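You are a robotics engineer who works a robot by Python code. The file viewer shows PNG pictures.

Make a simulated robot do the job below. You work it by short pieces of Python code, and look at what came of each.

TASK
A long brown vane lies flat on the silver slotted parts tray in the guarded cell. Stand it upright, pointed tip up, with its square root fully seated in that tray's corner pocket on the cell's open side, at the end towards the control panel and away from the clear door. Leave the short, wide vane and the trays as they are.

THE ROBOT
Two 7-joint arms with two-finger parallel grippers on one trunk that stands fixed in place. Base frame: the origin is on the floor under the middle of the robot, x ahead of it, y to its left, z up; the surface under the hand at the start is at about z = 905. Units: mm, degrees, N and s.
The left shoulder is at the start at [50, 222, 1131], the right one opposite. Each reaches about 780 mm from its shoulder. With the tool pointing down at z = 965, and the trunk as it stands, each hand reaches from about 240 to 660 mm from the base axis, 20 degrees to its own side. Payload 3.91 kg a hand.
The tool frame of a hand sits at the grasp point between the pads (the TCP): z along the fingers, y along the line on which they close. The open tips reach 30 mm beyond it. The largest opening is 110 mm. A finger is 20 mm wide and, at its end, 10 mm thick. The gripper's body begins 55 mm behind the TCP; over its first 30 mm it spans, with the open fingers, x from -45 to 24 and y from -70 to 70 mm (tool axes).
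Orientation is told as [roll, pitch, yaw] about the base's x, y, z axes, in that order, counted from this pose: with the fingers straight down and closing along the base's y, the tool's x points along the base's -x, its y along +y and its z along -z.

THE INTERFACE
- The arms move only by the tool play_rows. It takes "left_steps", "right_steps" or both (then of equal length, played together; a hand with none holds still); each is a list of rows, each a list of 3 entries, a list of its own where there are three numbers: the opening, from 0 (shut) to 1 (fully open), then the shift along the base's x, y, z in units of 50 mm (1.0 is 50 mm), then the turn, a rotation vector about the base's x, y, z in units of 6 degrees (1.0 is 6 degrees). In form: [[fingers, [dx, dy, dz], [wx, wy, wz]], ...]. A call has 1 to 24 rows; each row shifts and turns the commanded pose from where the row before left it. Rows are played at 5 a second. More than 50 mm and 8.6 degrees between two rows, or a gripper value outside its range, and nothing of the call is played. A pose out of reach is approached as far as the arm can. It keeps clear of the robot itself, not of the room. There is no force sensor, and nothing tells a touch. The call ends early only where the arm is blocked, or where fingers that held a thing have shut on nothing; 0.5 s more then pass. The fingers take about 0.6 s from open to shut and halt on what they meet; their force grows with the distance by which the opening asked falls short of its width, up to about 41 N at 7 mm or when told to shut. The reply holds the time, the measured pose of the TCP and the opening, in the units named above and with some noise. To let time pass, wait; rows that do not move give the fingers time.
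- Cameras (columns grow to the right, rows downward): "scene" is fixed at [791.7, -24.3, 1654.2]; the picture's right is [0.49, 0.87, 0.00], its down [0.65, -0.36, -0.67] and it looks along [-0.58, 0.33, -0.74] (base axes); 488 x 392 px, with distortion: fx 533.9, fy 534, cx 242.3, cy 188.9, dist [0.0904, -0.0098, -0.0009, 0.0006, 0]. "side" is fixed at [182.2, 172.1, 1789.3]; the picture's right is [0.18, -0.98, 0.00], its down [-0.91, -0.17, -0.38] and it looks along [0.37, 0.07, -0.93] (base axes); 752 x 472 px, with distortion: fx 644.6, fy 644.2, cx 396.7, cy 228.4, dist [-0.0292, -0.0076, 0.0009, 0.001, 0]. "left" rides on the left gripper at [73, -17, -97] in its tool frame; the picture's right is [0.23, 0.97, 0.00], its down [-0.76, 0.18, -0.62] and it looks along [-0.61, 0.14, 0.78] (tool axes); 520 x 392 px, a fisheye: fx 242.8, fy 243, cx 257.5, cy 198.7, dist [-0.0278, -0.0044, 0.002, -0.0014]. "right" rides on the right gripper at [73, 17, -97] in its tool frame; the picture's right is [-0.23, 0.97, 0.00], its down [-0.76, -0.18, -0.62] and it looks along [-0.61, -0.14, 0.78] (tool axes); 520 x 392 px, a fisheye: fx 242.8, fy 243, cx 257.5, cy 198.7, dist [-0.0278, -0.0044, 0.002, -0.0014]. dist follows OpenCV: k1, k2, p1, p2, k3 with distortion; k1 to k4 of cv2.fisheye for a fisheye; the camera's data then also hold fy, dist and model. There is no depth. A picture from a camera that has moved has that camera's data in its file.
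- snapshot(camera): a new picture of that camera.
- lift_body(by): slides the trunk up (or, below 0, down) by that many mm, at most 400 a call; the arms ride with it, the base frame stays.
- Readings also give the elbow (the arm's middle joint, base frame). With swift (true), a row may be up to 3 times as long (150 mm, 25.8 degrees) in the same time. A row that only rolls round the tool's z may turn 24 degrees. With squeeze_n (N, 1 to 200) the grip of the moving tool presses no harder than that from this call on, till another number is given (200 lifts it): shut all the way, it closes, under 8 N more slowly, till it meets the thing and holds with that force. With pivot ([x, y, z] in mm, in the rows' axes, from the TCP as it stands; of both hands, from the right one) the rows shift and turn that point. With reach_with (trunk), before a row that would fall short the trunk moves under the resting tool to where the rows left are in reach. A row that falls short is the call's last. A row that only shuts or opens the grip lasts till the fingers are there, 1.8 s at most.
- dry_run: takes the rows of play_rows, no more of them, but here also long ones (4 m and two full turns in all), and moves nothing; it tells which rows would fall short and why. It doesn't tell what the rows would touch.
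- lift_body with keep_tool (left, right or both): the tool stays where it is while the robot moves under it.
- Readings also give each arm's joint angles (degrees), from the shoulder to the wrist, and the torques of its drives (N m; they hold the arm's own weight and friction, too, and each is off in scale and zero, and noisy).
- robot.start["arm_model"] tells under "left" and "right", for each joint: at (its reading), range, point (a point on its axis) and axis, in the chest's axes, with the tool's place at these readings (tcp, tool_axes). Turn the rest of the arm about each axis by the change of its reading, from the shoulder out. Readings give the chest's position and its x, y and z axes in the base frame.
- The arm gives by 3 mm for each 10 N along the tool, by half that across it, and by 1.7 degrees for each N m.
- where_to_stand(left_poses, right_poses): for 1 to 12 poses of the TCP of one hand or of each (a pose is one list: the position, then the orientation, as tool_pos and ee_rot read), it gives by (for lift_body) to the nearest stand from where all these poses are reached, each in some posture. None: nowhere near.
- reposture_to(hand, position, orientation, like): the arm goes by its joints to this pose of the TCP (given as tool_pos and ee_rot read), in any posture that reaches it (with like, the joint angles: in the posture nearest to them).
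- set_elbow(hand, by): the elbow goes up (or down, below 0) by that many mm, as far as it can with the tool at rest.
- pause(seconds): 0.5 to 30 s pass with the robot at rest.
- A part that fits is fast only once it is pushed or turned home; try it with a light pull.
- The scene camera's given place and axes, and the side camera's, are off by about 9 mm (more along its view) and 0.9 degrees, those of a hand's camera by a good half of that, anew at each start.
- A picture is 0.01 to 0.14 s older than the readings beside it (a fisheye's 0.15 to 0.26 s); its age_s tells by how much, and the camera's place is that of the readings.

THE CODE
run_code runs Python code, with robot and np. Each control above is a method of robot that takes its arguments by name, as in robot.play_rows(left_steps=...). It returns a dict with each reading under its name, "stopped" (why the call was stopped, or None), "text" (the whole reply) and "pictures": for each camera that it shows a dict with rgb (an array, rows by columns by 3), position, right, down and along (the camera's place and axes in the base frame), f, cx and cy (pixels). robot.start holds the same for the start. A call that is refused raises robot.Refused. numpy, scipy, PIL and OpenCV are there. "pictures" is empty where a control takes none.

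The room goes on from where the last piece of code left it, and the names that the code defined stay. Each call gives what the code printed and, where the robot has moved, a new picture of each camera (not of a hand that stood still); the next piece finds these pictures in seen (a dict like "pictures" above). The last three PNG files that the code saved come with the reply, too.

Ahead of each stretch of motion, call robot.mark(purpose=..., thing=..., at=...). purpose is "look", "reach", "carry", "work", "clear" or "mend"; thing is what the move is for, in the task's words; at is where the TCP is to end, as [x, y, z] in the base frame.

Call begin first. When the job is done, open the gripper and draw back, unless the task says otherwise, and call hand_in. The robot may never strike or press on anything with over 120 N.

Request:
begin()

```text
The code runs in /workdir/runs/start0.
clock: 0.0
left_tool_pos: [339.7, 343.1, 1264.0]
left_ee_rot: [0.0, 0.1, 0.0]
left_width: 110.1
left_joint angles: [-4.3, 134.9, 30.8, 87.8, 137.0, -108.9, 20.6]
left_joint torques: [5.82, 7.36, 4.24, -2.57, 0.05, -0.01, 0.06]
left_elbow: [84.0, 425.3, 1347.4]
right_tool_pos: [339.3, 40.6, 1231.1]
right_ee_rot: [0.1, -0.1, -0.1]
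right_width: 110.0
right_joint angles: [127.6, 3.9, -79.7, 76.0, 125.3, -108.9, 81.7]
right_joint torques: [9.84, 3.02, 4.5, -2.58, 0.04, -0.05, 0.0]
right_elbow: [284.1, -222.9, 1316.8]
trunk travel left (down, up): [-373.0, 109.0]
chest position: [0.6, 0.8, 1132.1]
chest axes: [[1.0, -0.0004, 0.0], [0.0004, 1.0, 0.0], [0.0, 0.0, 1.0]]
at 0 s; pictures: scene, right, left, side
```

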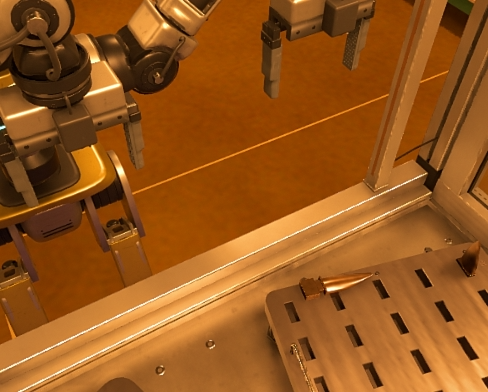

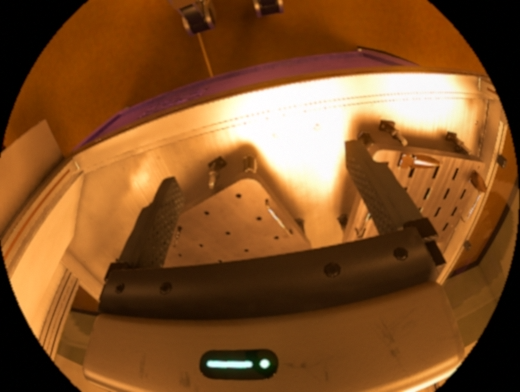

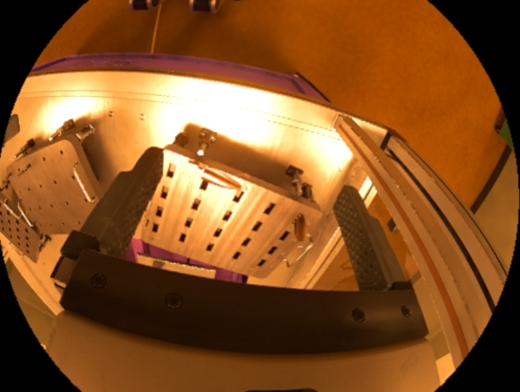

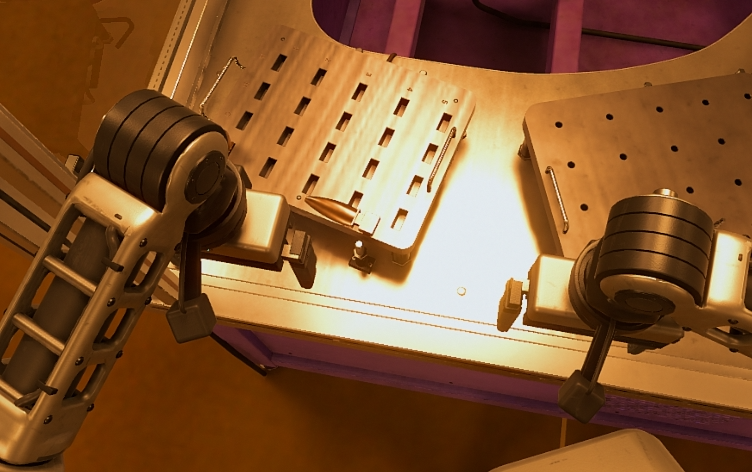

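```python
import cv2, pprint
from PIL import Image
S=robot.start
print(S.keys())
pprint.pprint(S['arm_model'])
for k,p in S['pictures'].items():
    print(k,{a:(b if a!='rgb' else b.shape) for a,b in p.items()})
def crop(p,x0,y0,x1,y1,s,name,gamma=1):
    im=p['rgb'][y0:y1,x0:x1]
    im=cv2.resize(im,None,fx=s,fy=s,interpolation=cv2.INTER_CUBIC)
    if gamma!=1: im=(255*(im/255.)**gamma).astype(np.uint8)
    Image.fromarray(im).save(name)
P=S['pictures']
crop(P['scene'],250,220,488,392,5,'a.png')
crop(P['side'],190,10,490,290,4,'b.png')
crop(P['left'],130,110,340,290,5,'c.png')
```

```text
dict_keys(['stopped', 'text', 'clock', 'left_tool_pos', 'left_ee_rot', 'left_width', 'left_joint angles', 'left_joint torques', 'left_elbow', 'right_tool_pos', 'right_ee_rot', 'right_width', 'right_joint angles', 'right_joint torques', 'right_elbow', 'trunk travel left (down, up)', 'chest position', 'chest axes', 'pictures', 'arm_model'])
{'left': {'at': [-4.29, 134.93, 30.77, 87.78, 137.01, -108.9, 20.63],
          'axis': [[0.0, -1.0, 0.0],
                   [0.9972, 0.0, -0.0748],
                   [-0.0528, -0.7079, -0.7043],
                   [0.4647, 0.6068, -0.6448],
                   [-0.8853, 0.3336, -0.324],
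                   [-0.3525, -0.9358, -0.0003],
                   [-0.0002, -0.0002, 1.0]],
          'point': [[50.0, 157.8, 0.0],
                    [50.0, 222.2, 0.0],
                    [54.7, 285.4, 62.9],
                    [83.4, 425.7, 215.5],
                    [165.4, 409.4, 259.2],
                    [338.7, 344.0, 322.7],
                    [338.7, 344.1, 267.7]],
          'range': [[-66.0, 170.0],
                    [-23.0, 147.0],
                    [-147.0, 147.0],
                    [2.0, 144.0],
                    [-164.0, 164.0],
                    [-115.0, 115.0],
                    [-172.0, 172.0]],
          'slides': [False, False, False, False, False, False, False],
          'tcp': [338.8, 344.1, 132.7],
          'tool_axes': [[-1.0, 0.0002, -0.0002],
                        [0.0002, 1.0, 0.0002],
                        [0.0002, 0.0002, -1.0]]},
 'right': {'at': [127.62, 3.93, -79.71, 76.03, 125.32, -108.91, 81.72],
           'axis': [[0.0, -1.0, 0.0],
                    [0.6104, 0.0, -0.7921],
                    [0.7902, -0.0685, 0.609],
                    [-0.6103, -0.1783, 0.7719],
                    [0.1368, 0.936, 0.3243],
                    [0.9895, -0.1446, -0.0001],
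                    [0.0, 0.0002, -1.0]],
           'point': [[50.0, -157.8, 0.0],
                     [50.0, -222.2, 0.0],
                     [120.5, -228.4, 54.4],
                     [284.1, -223.0, 184.9],
                     [312.3, -142.8, 225.7],
                     [339.1, 40.5, 289.2],
                     [339.0, 40.5, 234.2]],
           'range': [[-66.0, 170.0],
                     [-23.0, 147.0],
                     [-147.0, 147.0],
                     [2.0, 144.0],
                     [-164.0, 164.0],
                     [-115.0, 115.0],
                     [-172.0, 172.0]],
           'slides': [False, False, False, False, False, False, False],
           'tcp': [339.0, 40.5, 99.2],
           'tool_axes': [[-1.0, 0.0006, 0.0],
                         [0.0006, 1.0, 0.0002],
                         [0.0, 0.0002, -1.0]]}}
scene {'position': array([ 791.7,  -24.3, 1654.2]), 'right': array([0.4887, 0.8725, 0.    ]), 'down': array([ 0.6473, -0.3626, -0.6704]), 'along': array([-0.5849,  0.3276, -0.742 ]), 'f': 533.9, 'cx': 242.3, 'cy': 188.9, 'fy': 534.0, 'dist': array([ 0.0904, -0.0098, -0.0009,  0.0006,  0.    ]), 'model': 'radial', 'age_s': 0.111, 'rgb': (392, 488, 3)}
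right {'position': array([ 266.6,   56.8, 1327.8]), 'right': array([2.279e-01, 9.737e-01, 3.000e-04]), 'down': array([ 0.7618, -0.1785,  0.6226]), 'along': array([ 0.6063, -0.1416, -0.7825]), 'f': 242.8, 'cx': 257.5, 'cy': 198.7, 'fy': 243.0, 'dist': array([-0.0278, -0.0044,  0.002 , -0.0014]), 'model': 'fisheye', 'age_s': 0.153, 'rgb': (392, 520, 3)}
left {'position': array([ 266.1,  327.5, 1361.5]), 'right': array([-2.258e-01,  9.742e-01, -2.000e-04]), 'down': array([0.7621, 0.1767, 0.6229]), 'along': array([ 0.6069,  0.1405, -0.7823]), 'f': 242.8, 'cx': 257.5, 'cy': 198.7, 'fy': 243.0, 'dist': array([-0.0278, -0.0044,  0.002 , -0.0014]), 'model': 'fisheye', 'age_s': 0.181, 'rgb': (392, 520, 3)}
side {'position': array([ 182.2,  172.1, 1789.3]), 'right': array([ 0.1814, -0.9834,  0.    ]), 'down': array([-0.9115, -0.1681, -0.3754]), 'along': array([ 0.3692,  0.0681, -0.9269]), 'f': 644.6, 'cx': 396.7, 'cy': 228.4, 'fy': 644.2, 'dist': array([-0.0292, -0.0076,  0.0009,  0.001 ,  0.    ]), 'model': 'radial', 'age_s': 0.128, 'rgb': (472, 752, 3)}
at 0 s; pictures: a.png, b.png, c.png
```

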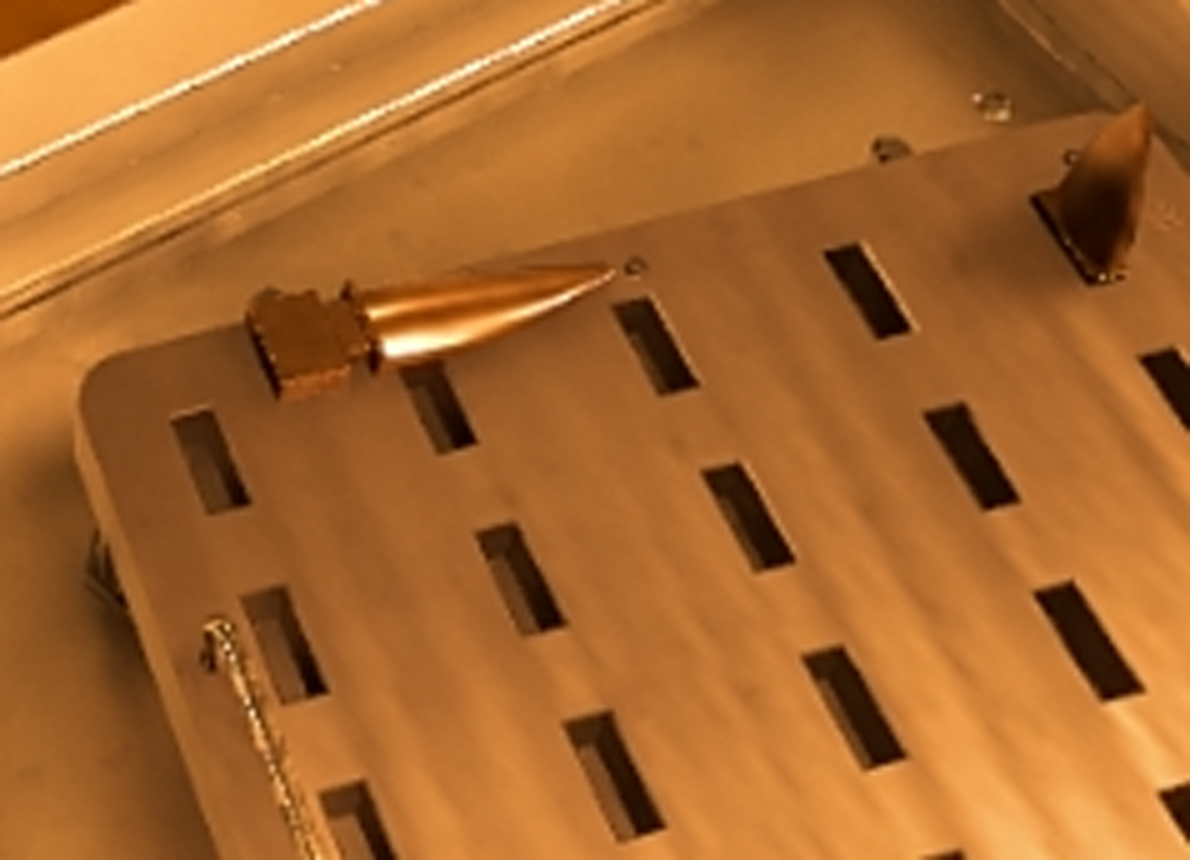

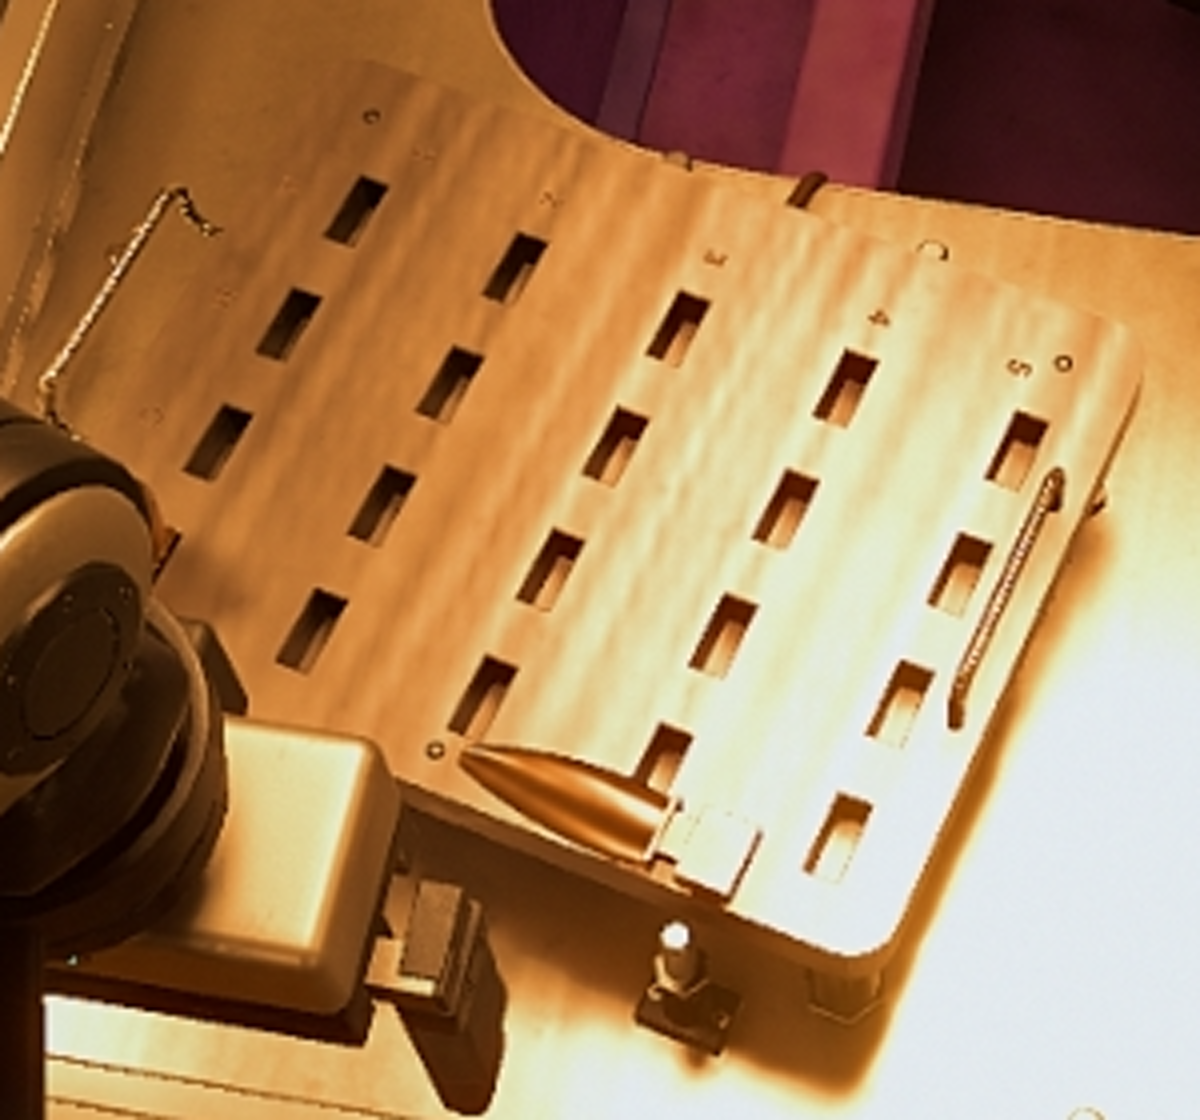

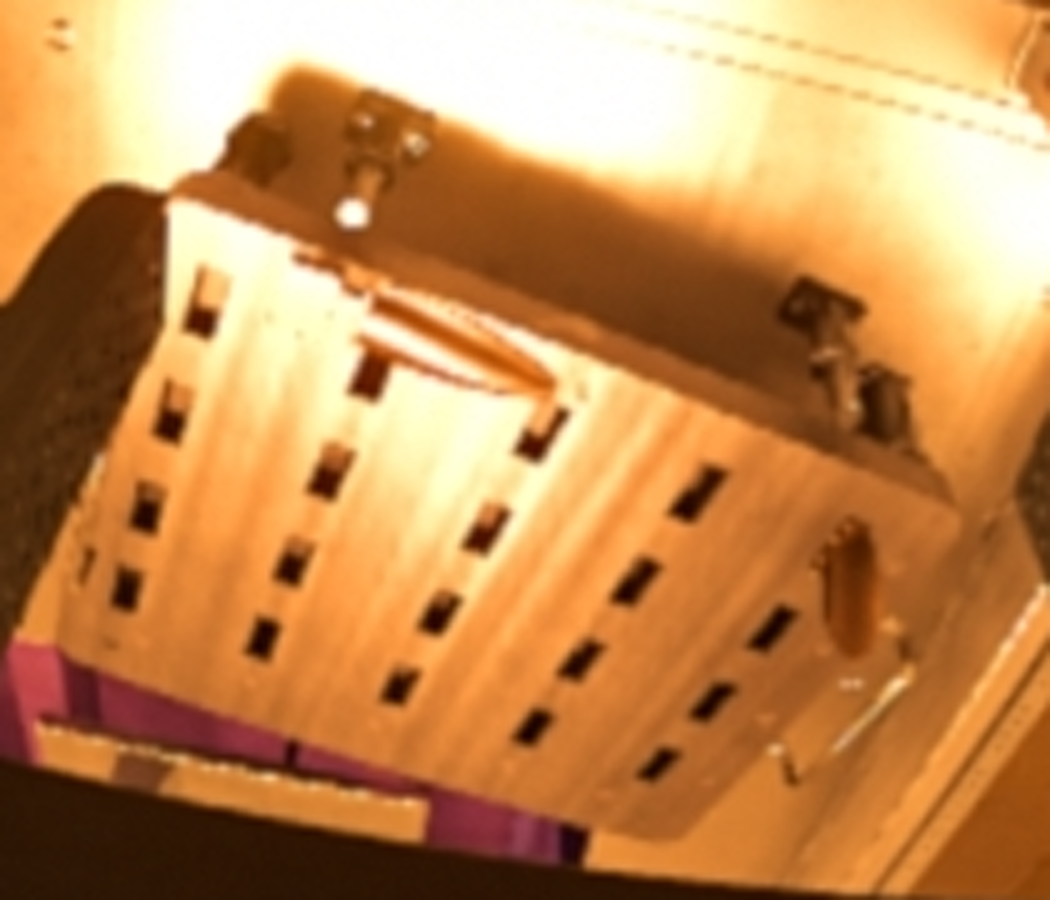

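```python
def avg(cam,n=6):
    ims=[];ps=[]
    for i in range(n):
        r=robot.snapshot(camera=cam); p=r['pictures'][cam]; ims.append(p['rgb'].astype(np.float32)); ps.append(p)
    q=dict(ps[-1]); q['rgbf']=np.mean(ims,0); q['rgb']=np.clip(q['rgbf']+.5,0,255).astype(np.uint8)
    for k in ['position','right','down','along']: q[k]=np.mean([p[k] for p in ps],0)
    print(cam,np.std(ims,0).mean(), np.std([p['position'] for p in ps],0), r.keys(), r['text'][:300])
    return q
A0={c:avg(c) for c in ['scene','side','left','right']}
crop(A0['right'],0,0,520,392,2.5,'a.png')
crop(A0['left'],0,0,520,392,2.5,'b.png')
crop(A0['side'],0,0,752,472,2,'c.png',0.7)
```

```text
scene 0.63521516 [1.13686838e-13 0.00000000e+00 0.00000000e+00] dict_keys(['stopped', 'text', 'taken', 'pictures']) taken
side 0.6429741 [2.84217094e-14 0.00000000e+00 0.00000000e+00] dict_keys(['stopped', 'text', 'taken', 'pictures']) taken
left 2.6359947 [5.68434189e-14 0.00000000e+00 0.00000000e+00] dict_keys(['stopped', 'text', 'taken', 'pictures']) taken
right 3.1541324 [5.68434189e-14 7.10542736e-15 0.00000000e+00] dict_keys(['stopped', 'text', 'taken', 'pictures']) taken
at 0 s; pictures: a.png, b.png, c.png
```

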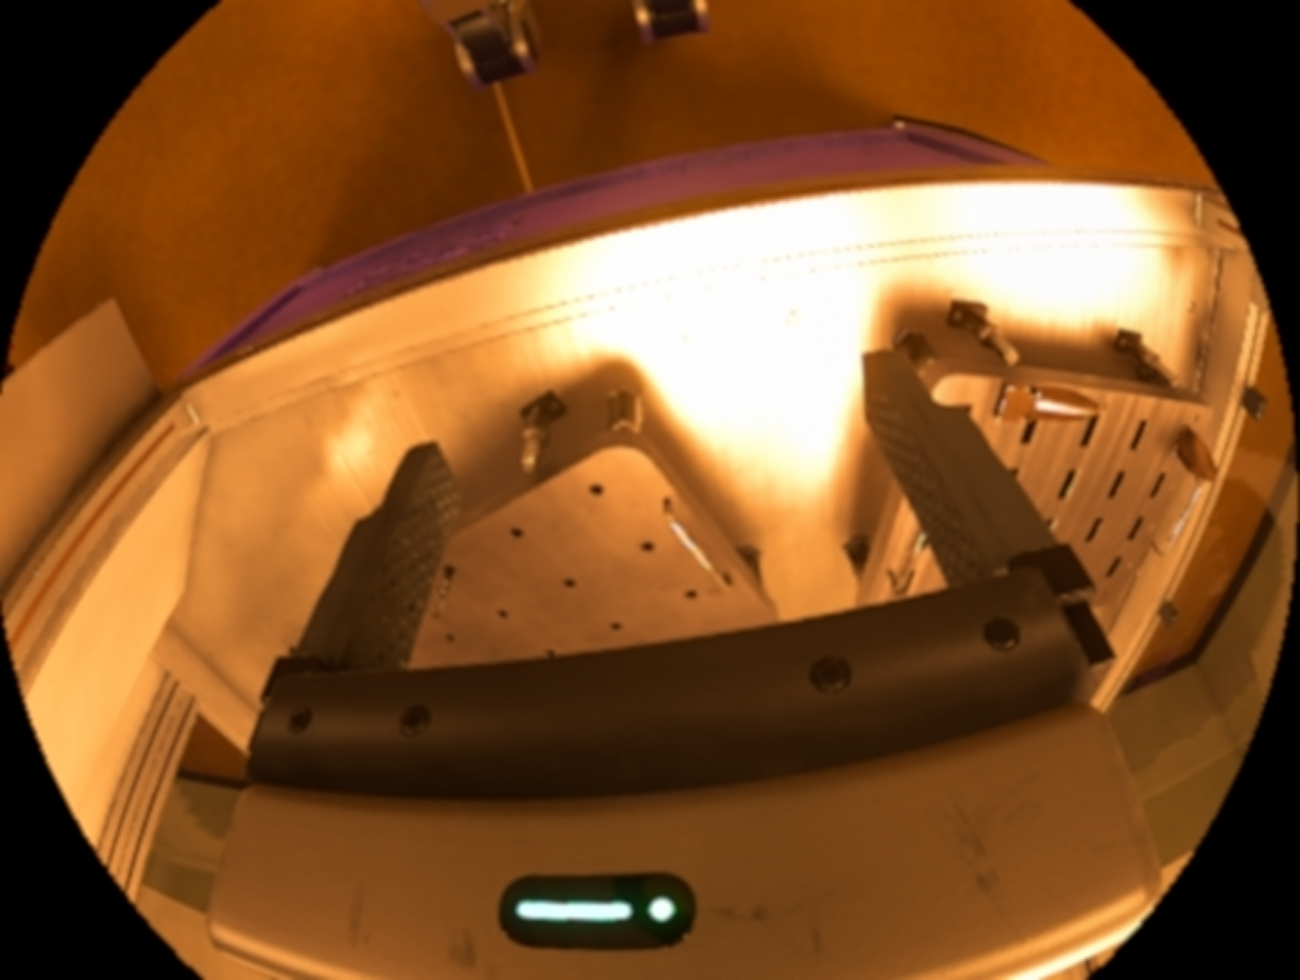

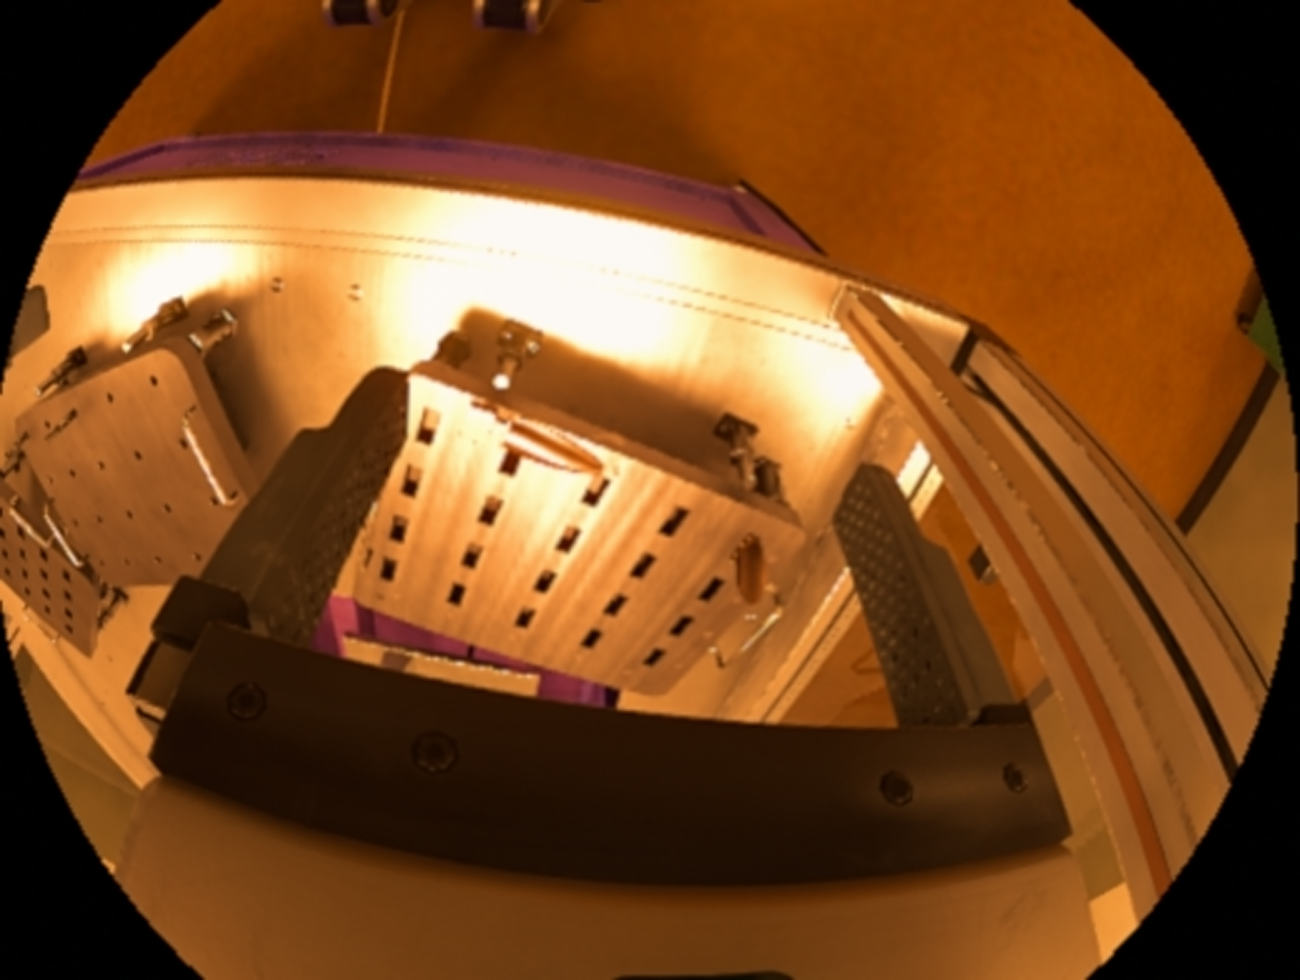

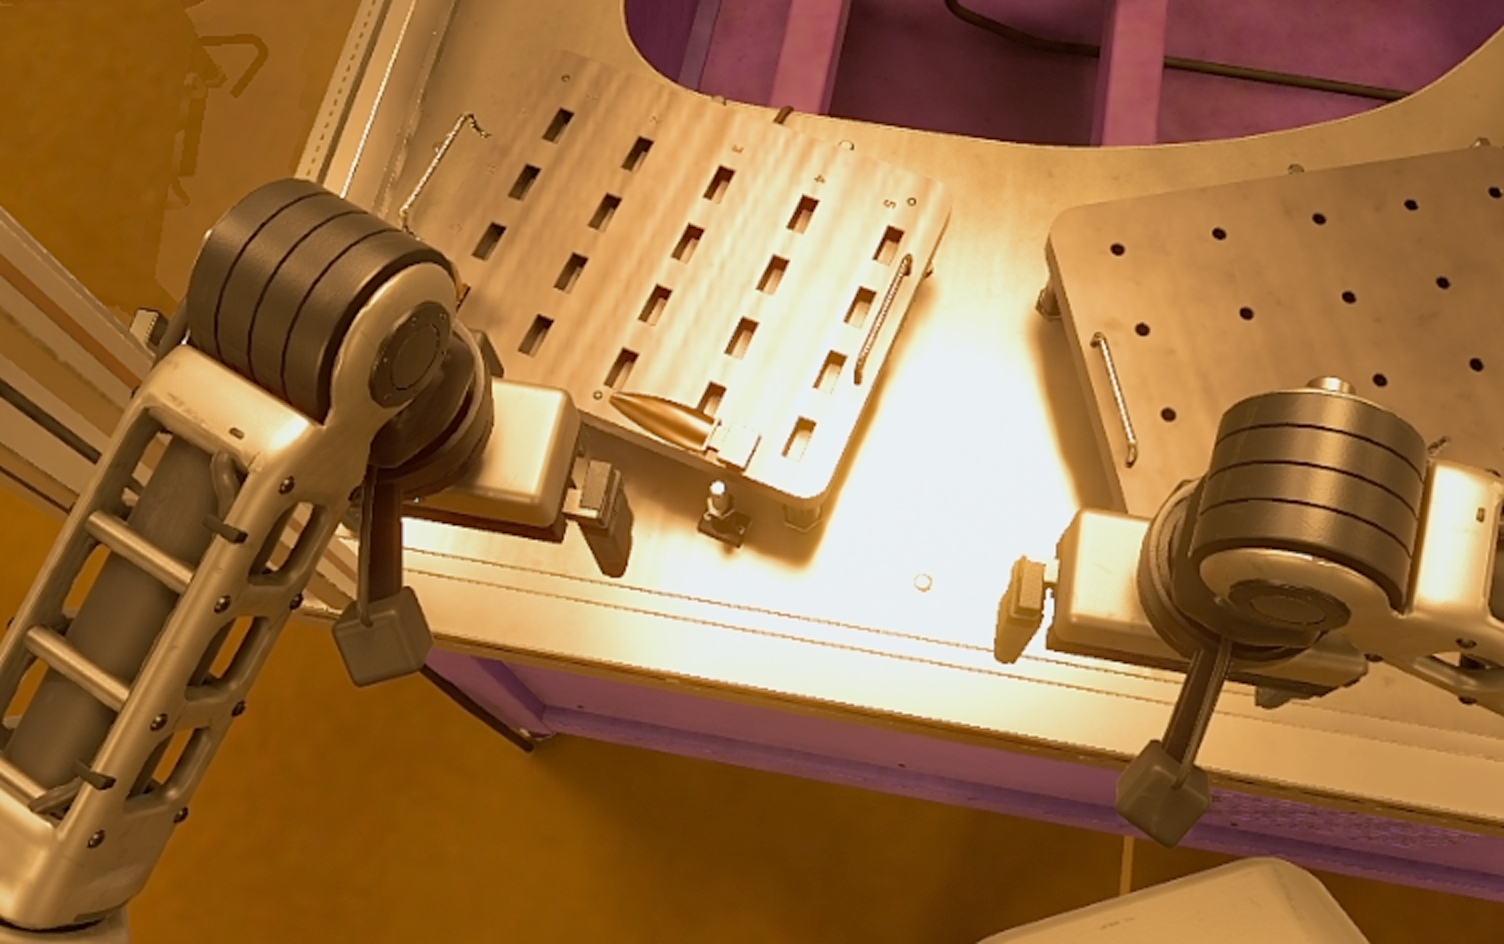

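```python
from scipy.spatial.transform import Rotation as Ro
from scipy.optimize import least_squares
np.set_printoptions(precision=2,suppress=True,linewidth=160)
def camR(p):
    M=np.array([p['right'],p['down'],p['along']]).T
    u,s,vt=np.linalg.svd(M); return u@vt
def proj_c(p,Xc):
    Xc=np.atleast_2d(Xc); d=p['dist']
    if p['model']=='fisheye':
        r=np.hypot(Xc[:,0],Xc[:,1])+1e-12; th=np.arctan2(r,Xc[:,2])
        td=th*(1+d[0]*th**2+d[1]*th**4+d[2]*th**6+d[3]*th**8)
        x=Xc[:,0]/r*td;y=Xc[:,1]/r*td
    else:
        a=Xc[:,0]/Xc[:,2];b=Xc[:,1]/Xc[:,2];r2=a*a+b*b
        k=1+d[0]*r2+d[1]*r2**2+d[4]*r2**3
        x=a*k+2*d[2]*a*b+d[3]*(r2+2*a*a); y=b*k+d[2]*(r2+2*b*b)+2*d[3]*a*b
    return np.c_[p['f']*x+p['cx'],p['fy']*y+p['cy']]
def proj(p,X):
    return proj_c(p,(np.atleast_2d(X)-p['position'])@camR(p))
def ray(p,uv):
    uv=np.atleast_2d(np.array(uv,float)); K=np.array([[p['f'],0,p['cx']],[0,p['fy'],p['cy']],[0,0,1]])
    if p['model']=='fisheye':
        x=(uv[:,0]-p['cx'])/p['f'];y=(uv[:,1]-p['cy'])/p['fy'];td=np.hypot(x,y)+1e-12;th=td.copy();d=p['dist']
        for i in range(30): th=td/(1+d[0]*th**2+d[1]*th**4+d[2]*th**6+d[3]*th**8)
        v=np.c_[x/td*np.sin(th),y/td*np.sin(th),np.cos(th)]
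    else:
        n=cv2.undistortPoints(uv.reshape(-1,1,2),K,np.array(p['dist'])).reshape(-1,2); v=np.c_[n,np.ones(len(n))]
        v/=np.linalg.norm(v,axis=1)[:,None]
    return v@camR(p).T
def onz(p,uv,z):
    v=ray(p,uv); return p['position']+v*((z-p['position'][2])/v[:,2])[:,None]
def tri(obs):
    A=np.zeros((3,3));b=np.zeros(3)
    for p,uv in obs:
        v=ray(p,uv)[0];M=np.eye(3)-np.outer(v,v);A+=M;b+=M@p['position']
    X=np.linalg.solve(A,b); return X,[ (proj(p,X)[0]-np.ravel(uv)).round(1) for p,uv in obs]
def un(uv,x0,y0,s): return (np.array(uv,float)+.5)/s-.5+np.array([x0,y0])
def adj(p,d):
    q=dict(p);R=camR(p);R2=R@Ro.from_rotvec(np.radians(d[3:6])).as_matrix()
    q['position']=p['position']+R@d[:3];q['right'],q['down'],q['along']=R2.T;return q
obs0={'side':({'A1':(357,211),'A2':(517,268),'A3':(679,328),'A4':(847,389),'A5':(1017,451),'B1':(290,325),'B2':(450,385),'B3':(616,447),'B4':(786,510),'B5':(961,575),'C1':(218,443),'C2':(382,505),'C3':(550,570),'C4':(724,636),'C5':(901,704),'D2':(312,631),'D3':(482,698),'D5':(839,838)},(190,10,4)),
'scene':({'D5':(210,461),'D3':(656,346),'D2':(869,290),'C5':(285,644),'C4':(521,579),'C3':(749,517),'C2':(972,456),'B4':(615,776),'B3':(854,708),'B2':(1089,641)},(250,220,5)),
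'left':({'D5':(207,301),'D3':(543,432),'D2':(698,492),'C5':(173,410),'C4':(331,470),'C3':(488,527),'C2':(636,580),'C1':(773,628),'B5':(147,505),'B4':(294,560),'B3':(440,611),'B2':(580,660),'B1':(713,702),'A5':(127,587),'A4':(263,637),'A3':(399,683),'A2':(533,726),'A1':(658,763)},(130,110,5))}
def slotc(T,n):
    i='DCBA'.index(n[0]);j=5-int(n[1]);a=np.radians(T[3])
    e1=np.array([np.cos(a),np.sin(a),0]);e2=np.array([-np.sin(a),np.cos(a),0])
    return np.array(T[:3])+i*T[4]*e1+j*T[5]*e2
for n in ['D5','D2','B2','B4']:
    print(n,tri([(A0[c],un(obs0[c][0][n],*obs0[c][1])) for c in obs0]))
def res(x):
    T=x[:6];r=[]
    for k,c in enumerate(obs0):
        d=x[6+6*k:12+6*k];q=adj(A0[c],d)
        for n,uv in obs0[c][0].items(): r+=list((proj(q,slotc(T,n))[0]-un(uv,*obs0[c][1]))/0.4)
        s=0.55 if c=='left' else 1
        r+=list(d/(np.array([4.5,4.5,7,.52,.52,.52])*s))
    return np.array(r)
o=least_squares(res,np.r_[500,230,960,-15,45,60,np.zeros(18)])
print(o.x[:6],o.x[6:].reshape(3,6),np.sqrt(np.mean(o.fun**2)),np.sqrt(np.diag(np.linalg.inv(o.jac.T@o.jac)))[:6])
T0=o.x[:6];C0={c:adj(A0[c],o.x[6+6*k:12+6*k]) for k,c in enumerate(obs0)}
```

```text
D5 (array([ 509.31,  222.03, 1003.31]), [array([5.1, 0.6]), array([ 7.4, -2. ]), array([-1.2, -2.5])])
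D2 (array([ 552.28,  414.14, 1005.57]), [array([ 4.1, -0.2]), array([ 6.7, -3.3]), array([-1.3, -3.2])])
B2 (array([ 657.25,  389.97, 1005.64]), [array([ 4.7, -0.5]), array([ 7.2, -3.9]), array([-0.6, -2.8])])
B4 (array([ 628.87,  262.21, 1004.49]), [array([ 5.1, -0.2]), array([ 7.4, -3.2]), array([-0.6, -2.5])])
[ 510.57  226.09 1007.    -13.32   54.03   65.76] [[ 0.74 -1.22 -6.17  0.09  0.16  0.57]
 [ 4.3  -3.13  1.08  0.18  0.8   0.1 ]
 [-1.27 -1.12  2.12  0.03  0.18 -0.07]] 0.42120022240931154 [3.3  2.58 5.44 0.24 0.52 0.64]
at 0 s; pictures: none, as the robot has not moved
```

```python
crop(A0['scene'],275,255,390,335,10,'a.png',0.8)
crop(A0['side'],295,170,420,275,10,'b.png',1.3)
crop(A0['right'],370,130,500,205,9,'c.png',0.9)
```

```text
at 0 s; pictures: a.png, b.png, c.png
```

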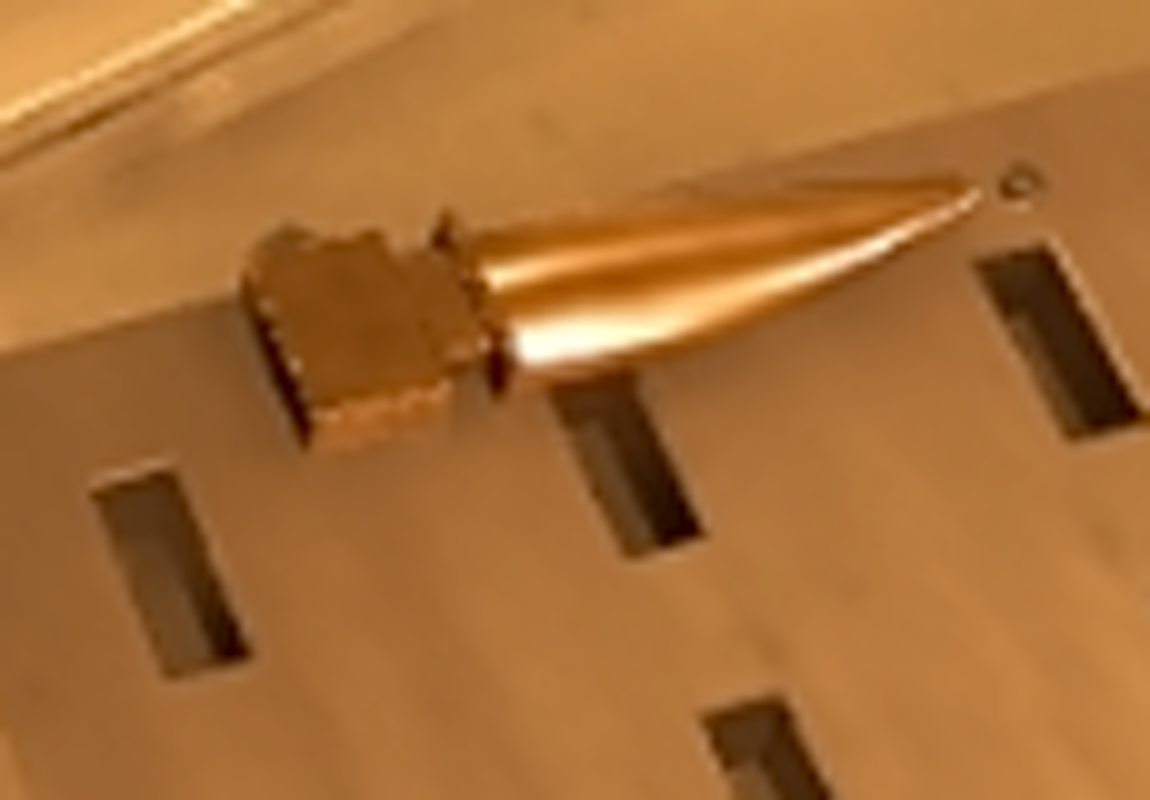

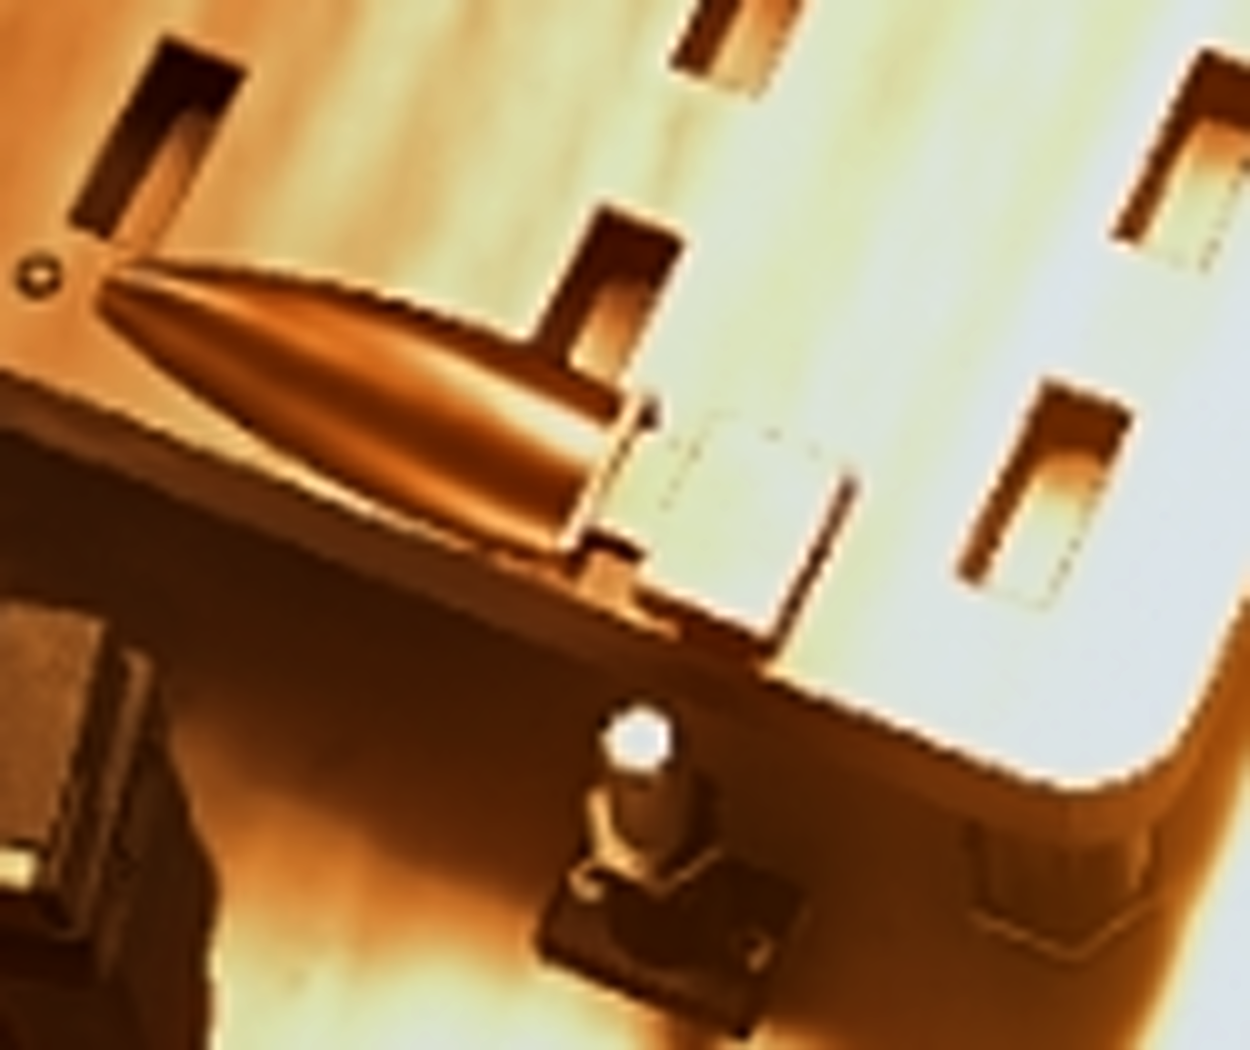

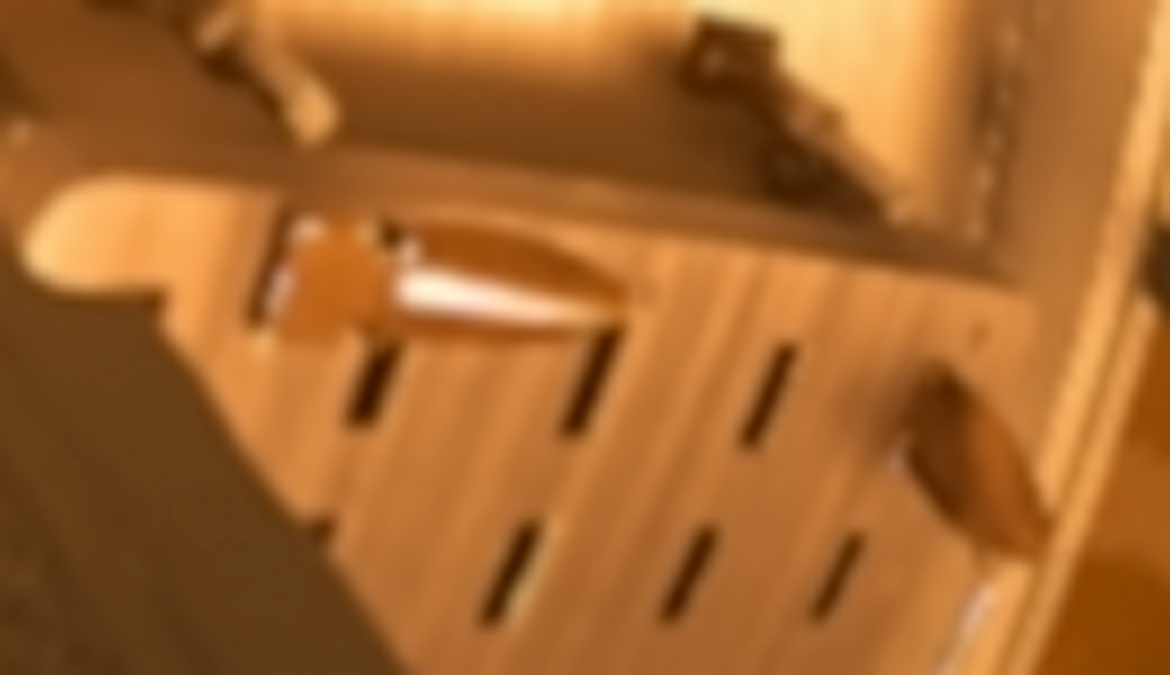

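```python
a=np.radians(T0[3]);E0=np.array([[np.cos(a),np.sin(a),0],[-np.sin(a),np.cos(a),0],[0,0,1]])
def loc(X): return (np.array(X)-T0[:3])@E0.T
sc=lambda uv:un(uv,275,255,10); sd=lambda uv:un(uv,295,170,10)
for n,u1,u2 in [('root end near top',(250,265),(770,635)),('root end far top',(318,415),(848,470)),('root sh near top',(380,232),(635,582)),('root sh far top',(448,382),(715,410)),('tip',(982,190),(100,282)),('plat near',(447,212),(565,545)),('plat far',(505,350),(640,400)),('pin',(288,245),(640,738)),('ring',(1020,182),(38,276))]:
    X,e=tri([(C0['scene'],sc(u1)),(C0['side'],sd(u2))]);print(n,X,loc(X),e)
print('slot scene',loc(onz(C0['scene'],sc([(90,488),(175,468),(253,660),(167,683)]),T0[2])))
print('slot side',loc(onz(C0['side'],sd([(955,578),(1048,612),(1135,410),(1045,377)]),T0[2])))
print('slot D3 side',loc(onz(C0['side'],sd([(68,222),(150,258),(248,70),(165,35)]),T0[2])))
print('root bottom',loc(onz(C0['scene'],sc([(238,290),(308,452),(445,420)]),T0[2])))
print('edge',loc(onz(C0['scene'],sc([(0,355),(1150,65)]),T0[2])),loc(onz(C0['side'],sd([(0,368),(1000,775),(1190,730),(1250,590)]),T0[2])))
# handle
X,e=tri([(C0['scene'],un((218,630),250,220,5)),(C0['side'],un((957,700),190,10,4))]);print('handle',X,loc(X),e)
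print(loc(onz(C0['side'],un((1057,475),190,10,4),X[2])))
X,e=tri([(C0['scene'],un((1143,105),250,220,5)),(C0['left'],un((860,655),130,110,5))]);print('short tip',X,loc(X),e)
X,e=tri([(C0['scene'],(211,344)),(C0['left'],(142,117))]);print('screw',X,e)
X,e=tri([(C0['scene'],(160,370)),(C0['left'],(111,114)),(C0['side'],(461,291))]);print('screw',X,e)
X,e=tri([(C0['scene'],(374,190)),(C0['left'],(335,128))]);print('post',X,e)
def rect(p,z,xr,yr,s,T=T0,key='rgb'):
    a=np.radians(T[3]);E=np.array([[np.cos(a),np.sin(a),0],[-np.sin(a),np.cos(a),0],[0,0,1]])
    xs=np.arange(xr[1],xr[0],-1/s);ys=np.arange(yr[1],yr[0],-1/s)
    Y,X=np.meshgrid(ys,xs);W=np.c_[X.ravel(),Y.ravel(),np.full(X.size,z)]@E+T[:3]
    uv=proj(p,W).astype(np.float32).reshape(*X.shape,2)
    return cv2.remap(p[key],uv[...,0],uv[...,1],cv2.INTER_CUBIC)
Image.fromarray(np.vstack([rect(C0[c],8,(-60,30),(-30,150),6) for c in ['scene','side']])).save('a.png')
crop(A0['scene'],0,0,488,392,2.5,'b.png',0.8)
```

```text
root end near top [ 480.74  257.54 1017.86] [-36.27  23.73  10.86] [array([-0.1,  0. ]), array([-0.1, -0.1])]
root end far top [ 505.22  251.85 1018.46] [-11.14  23.83  11.47] [array([-0.2,  0.1]), array([-0.2, -0.1])]
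root sh near top [ 485.12  276.36 1017.78] [-36.35  43.05  10.79] [array([-0.2,  0.1]), array([-0.2, -0.1])]
root sh far top [ 510.14  270.21 1019.37] [-10.58  42.83  12.37] [array([ 0., -0.]), array([0., 0.])]
tip [ 518.04  356.76 1012.06] [-22.84 128.88   5.06] [array([-0.6,  0.2]), array([-0.5, -0.4])]
plat near [ 487.89  285.89 1019.5 ] [-35.85  52.96  12.51] [array([-0.,  0.]), array([-0., -0.])]
plat far [ 509.85  280.11 1019.29] [-13.15  52.4   12.3 ] [array([ 0.1, -0. ]), array([0.1, 0.1])]
pin [470.92 273.52 997.65] [-49.51  37.01  -9.34] [array([ 0.2, -0.1]), array([0.2, 0.1])]
ring [ 518.43  365.13 1008.86] [-24.39 137.11   1.86] [array([ 0., -0.]), array([0., 0.])]
slot scene [[-15.26  -6.41   0.  ]
 [-14.94   5.85   0.  ]
 [ 15.08   5.81   0.  ]
 [ 15.07  -6.39   0.  ]]
slot side [[-15.49   6.48   0.  ]
 [-15.12  -6.72   0.  ]
 [ 16.22  -5.99   0.  ]
 [ 15.94   6.96   0.  ]]
slot D3 side [[-14.9  137.61   0.  ]
 [-15.37 125.01   0.  ]
 [ 15.39 125.19   0.  ]
 [ 15.75 138.     0.  ]]
root bottom [[-39.13  24.23   0.  ]
 [-12.24  24.31   0.  ]
 [-11.72  44.33   0.  ]]
edge [[-38.44 -11.46   0.  ]
 [-38.6  165.14   0.  ]] [[-37.91 136.37   0.  ]
 [-38.69  -9.96   0.  ]
 [-23.13 -30.34   0.  ]
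 [ -1.74 -30.01   0.  ]]
handle [ 558.59  194.46 1025.75] [ 54.01 -19.71  18.75] [array([-0.,  0.]), array([-0., -0.])]
[[147.38 -18.99  18.75]]
short tip [ 569.16  481.05 1068.28] [ -1.73 261.6   61.28] [array([-0.5,  0.3]), array([0.3, 0.2])]
screw [456.19 128.3  915.09] [array([0.3, 0. ]), array([-0.2, -0.1])]
screw [452.48  79.2  928.  ] [array([ 19.2, -16.1]), array([8.1, 1.3]), array([34.8,  4.7])]
post [376.74 485.53 984.63] [array([ 1.3, -0.6]), array([-1.1, -0.9])]
at 0 s; pictures: a.png, b.png
```

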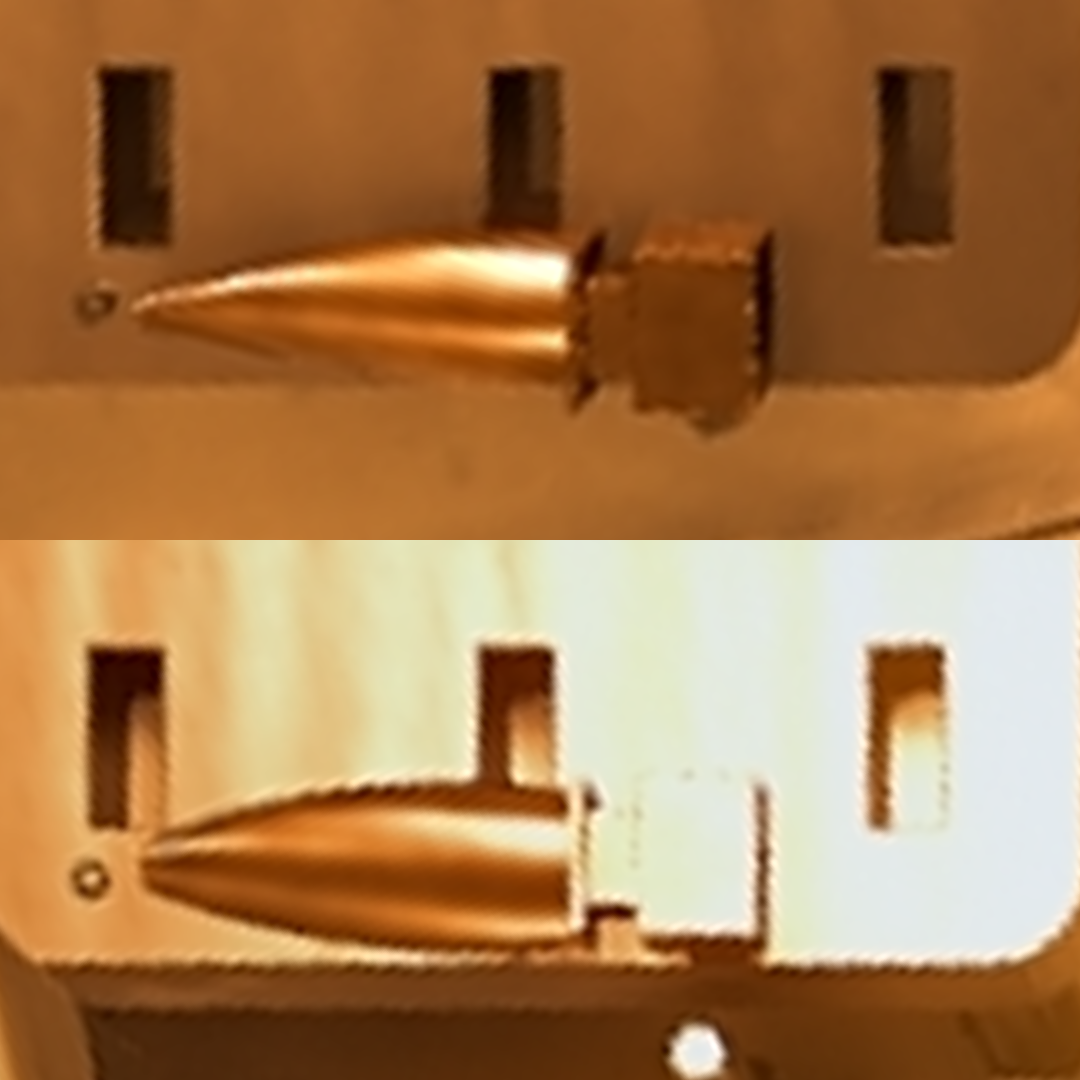

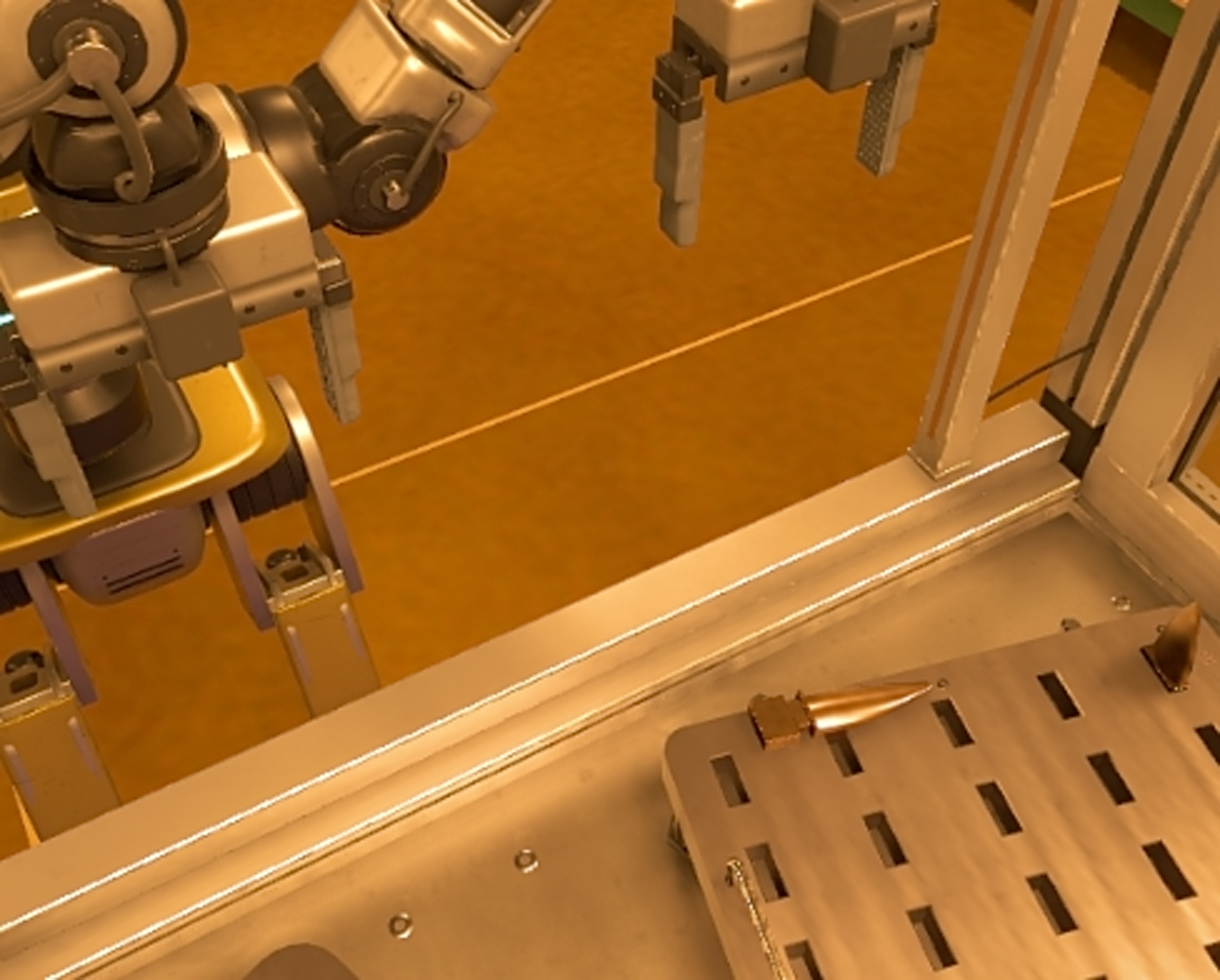

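```python
R0=np.diag([-1.,1,-1])
def Rtool(rpy): return Ro.from_euler('xyz',rpy,degrees=True).as_matrix()@R0
def rpy(R): return Ro.from_matrix(R@R0.T).as_euler('xyz',degrees=True)
pl=np.array(S['left_tool_pos']);Rl=Rtool(S['left_ee_rot'])
p=A0['left']
print((p['position']-pl)@Rl, Rl.T@camR(p))
def plane_img(p,O,u,v,ur,vr,s,key='rgb'):
    U,V=np.meshgrid(np.arange(ur[0],ur[1],1/s),np.arange(vr[0],vr[1],1/s))
    W=O+U.reshape(-1,1)*u+V.reshape(-1,1)*v
    uv=proj(p,W).astype(np.float32).reshape(*U.shape,2)
    return cv2.remap(p[key],uv[...,0],uv[...,1],cv2.INTER_CUBIC)
def grid(im,ur,vr,s,step=10,col=(0,255,255)):
    im=im.copy()
    for u in range(int(np.ceil(ur[0]/step)*step),int(ur[1]),step):
        for v in range(int(np.ceil(vr[0]/step)*step),int(vr[1]),step):
            cv2.drawMarker(im,(int((u-ur[0])*s),int((v-vr[0])*s)),col if (u or v) else (255,0,255),cv2.MARKER_CROSS,7,1)
    return im
ims=[]
for sy in (-55,55):
    im=plane_img(p,pl+Rl[:,1]*sy,Rl[:,0],Rl[:,2],(-30,30),(-55,45),9)
    ims.append(grid((255*(im/255.)**.6).astype(np.uint8),(-30,30),(-55,45),9))
Image.fromarray(np.hstack(ims)).save('a.png')
crop(A0['scene'],245,0,385,110,8,'b.png',0.7)
e1,e2,ez=E0
def Rg(al,E=E0):  # al>0: fingers lean towards +e2
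    e1,e2,ez=E;a=np.radians(al);z=np.sin(a)*e2-np.cos(a)*ez;x=np.cos(a)*e2+np.sin(a)*ez
    return np.array([x,np.cross(z,x),z]).T
for al in (-25,-35,-45):
    Rp=Rg(al);Rq=Rg(al+90)
    gp=T0[:3]+np.array([-24,58,6])@E0-Rp[:,2]*27; gq=T0[:3]+np.array([0,0,15])@E0-Rq[:,2]*27
    print(al,gp,rpy(Rp),gq,rpy(Rq))
    print(robot.where_to_stand(left_poses=[list(gp)+list(rpy(Rp)),list(gq)+list(rpy(Rq))])['text'])
```

```text
[ 73.77 -15.6  -97.37] [[ 0.23 -0.76 -0.61]
 [ 0.97  0.18  0.14]
 [ 0.   -0.62  0.78]]
-25 [ 503.21  299.16 1037.47] [   0.    -25.   -103.32] [ 504.93  202.28 1033.41] [  -0.     65.   -103.32]
by: 0.0
-35 [ 504.15  303.13 1035.11] [   0.    -35.   -103.32] [ 505.48  204.57 1037.48] [   0.     55.   -103.32]
by: 0.0
-45 [ 504.98  306.64 1032.09] [   0.    -45.   -103.32] [ 506.17  207.51 1041.09] [   0.     45.   -103.32]
by: 0.0
at 0 s; pictures: scene, side, a.png, b.png
```

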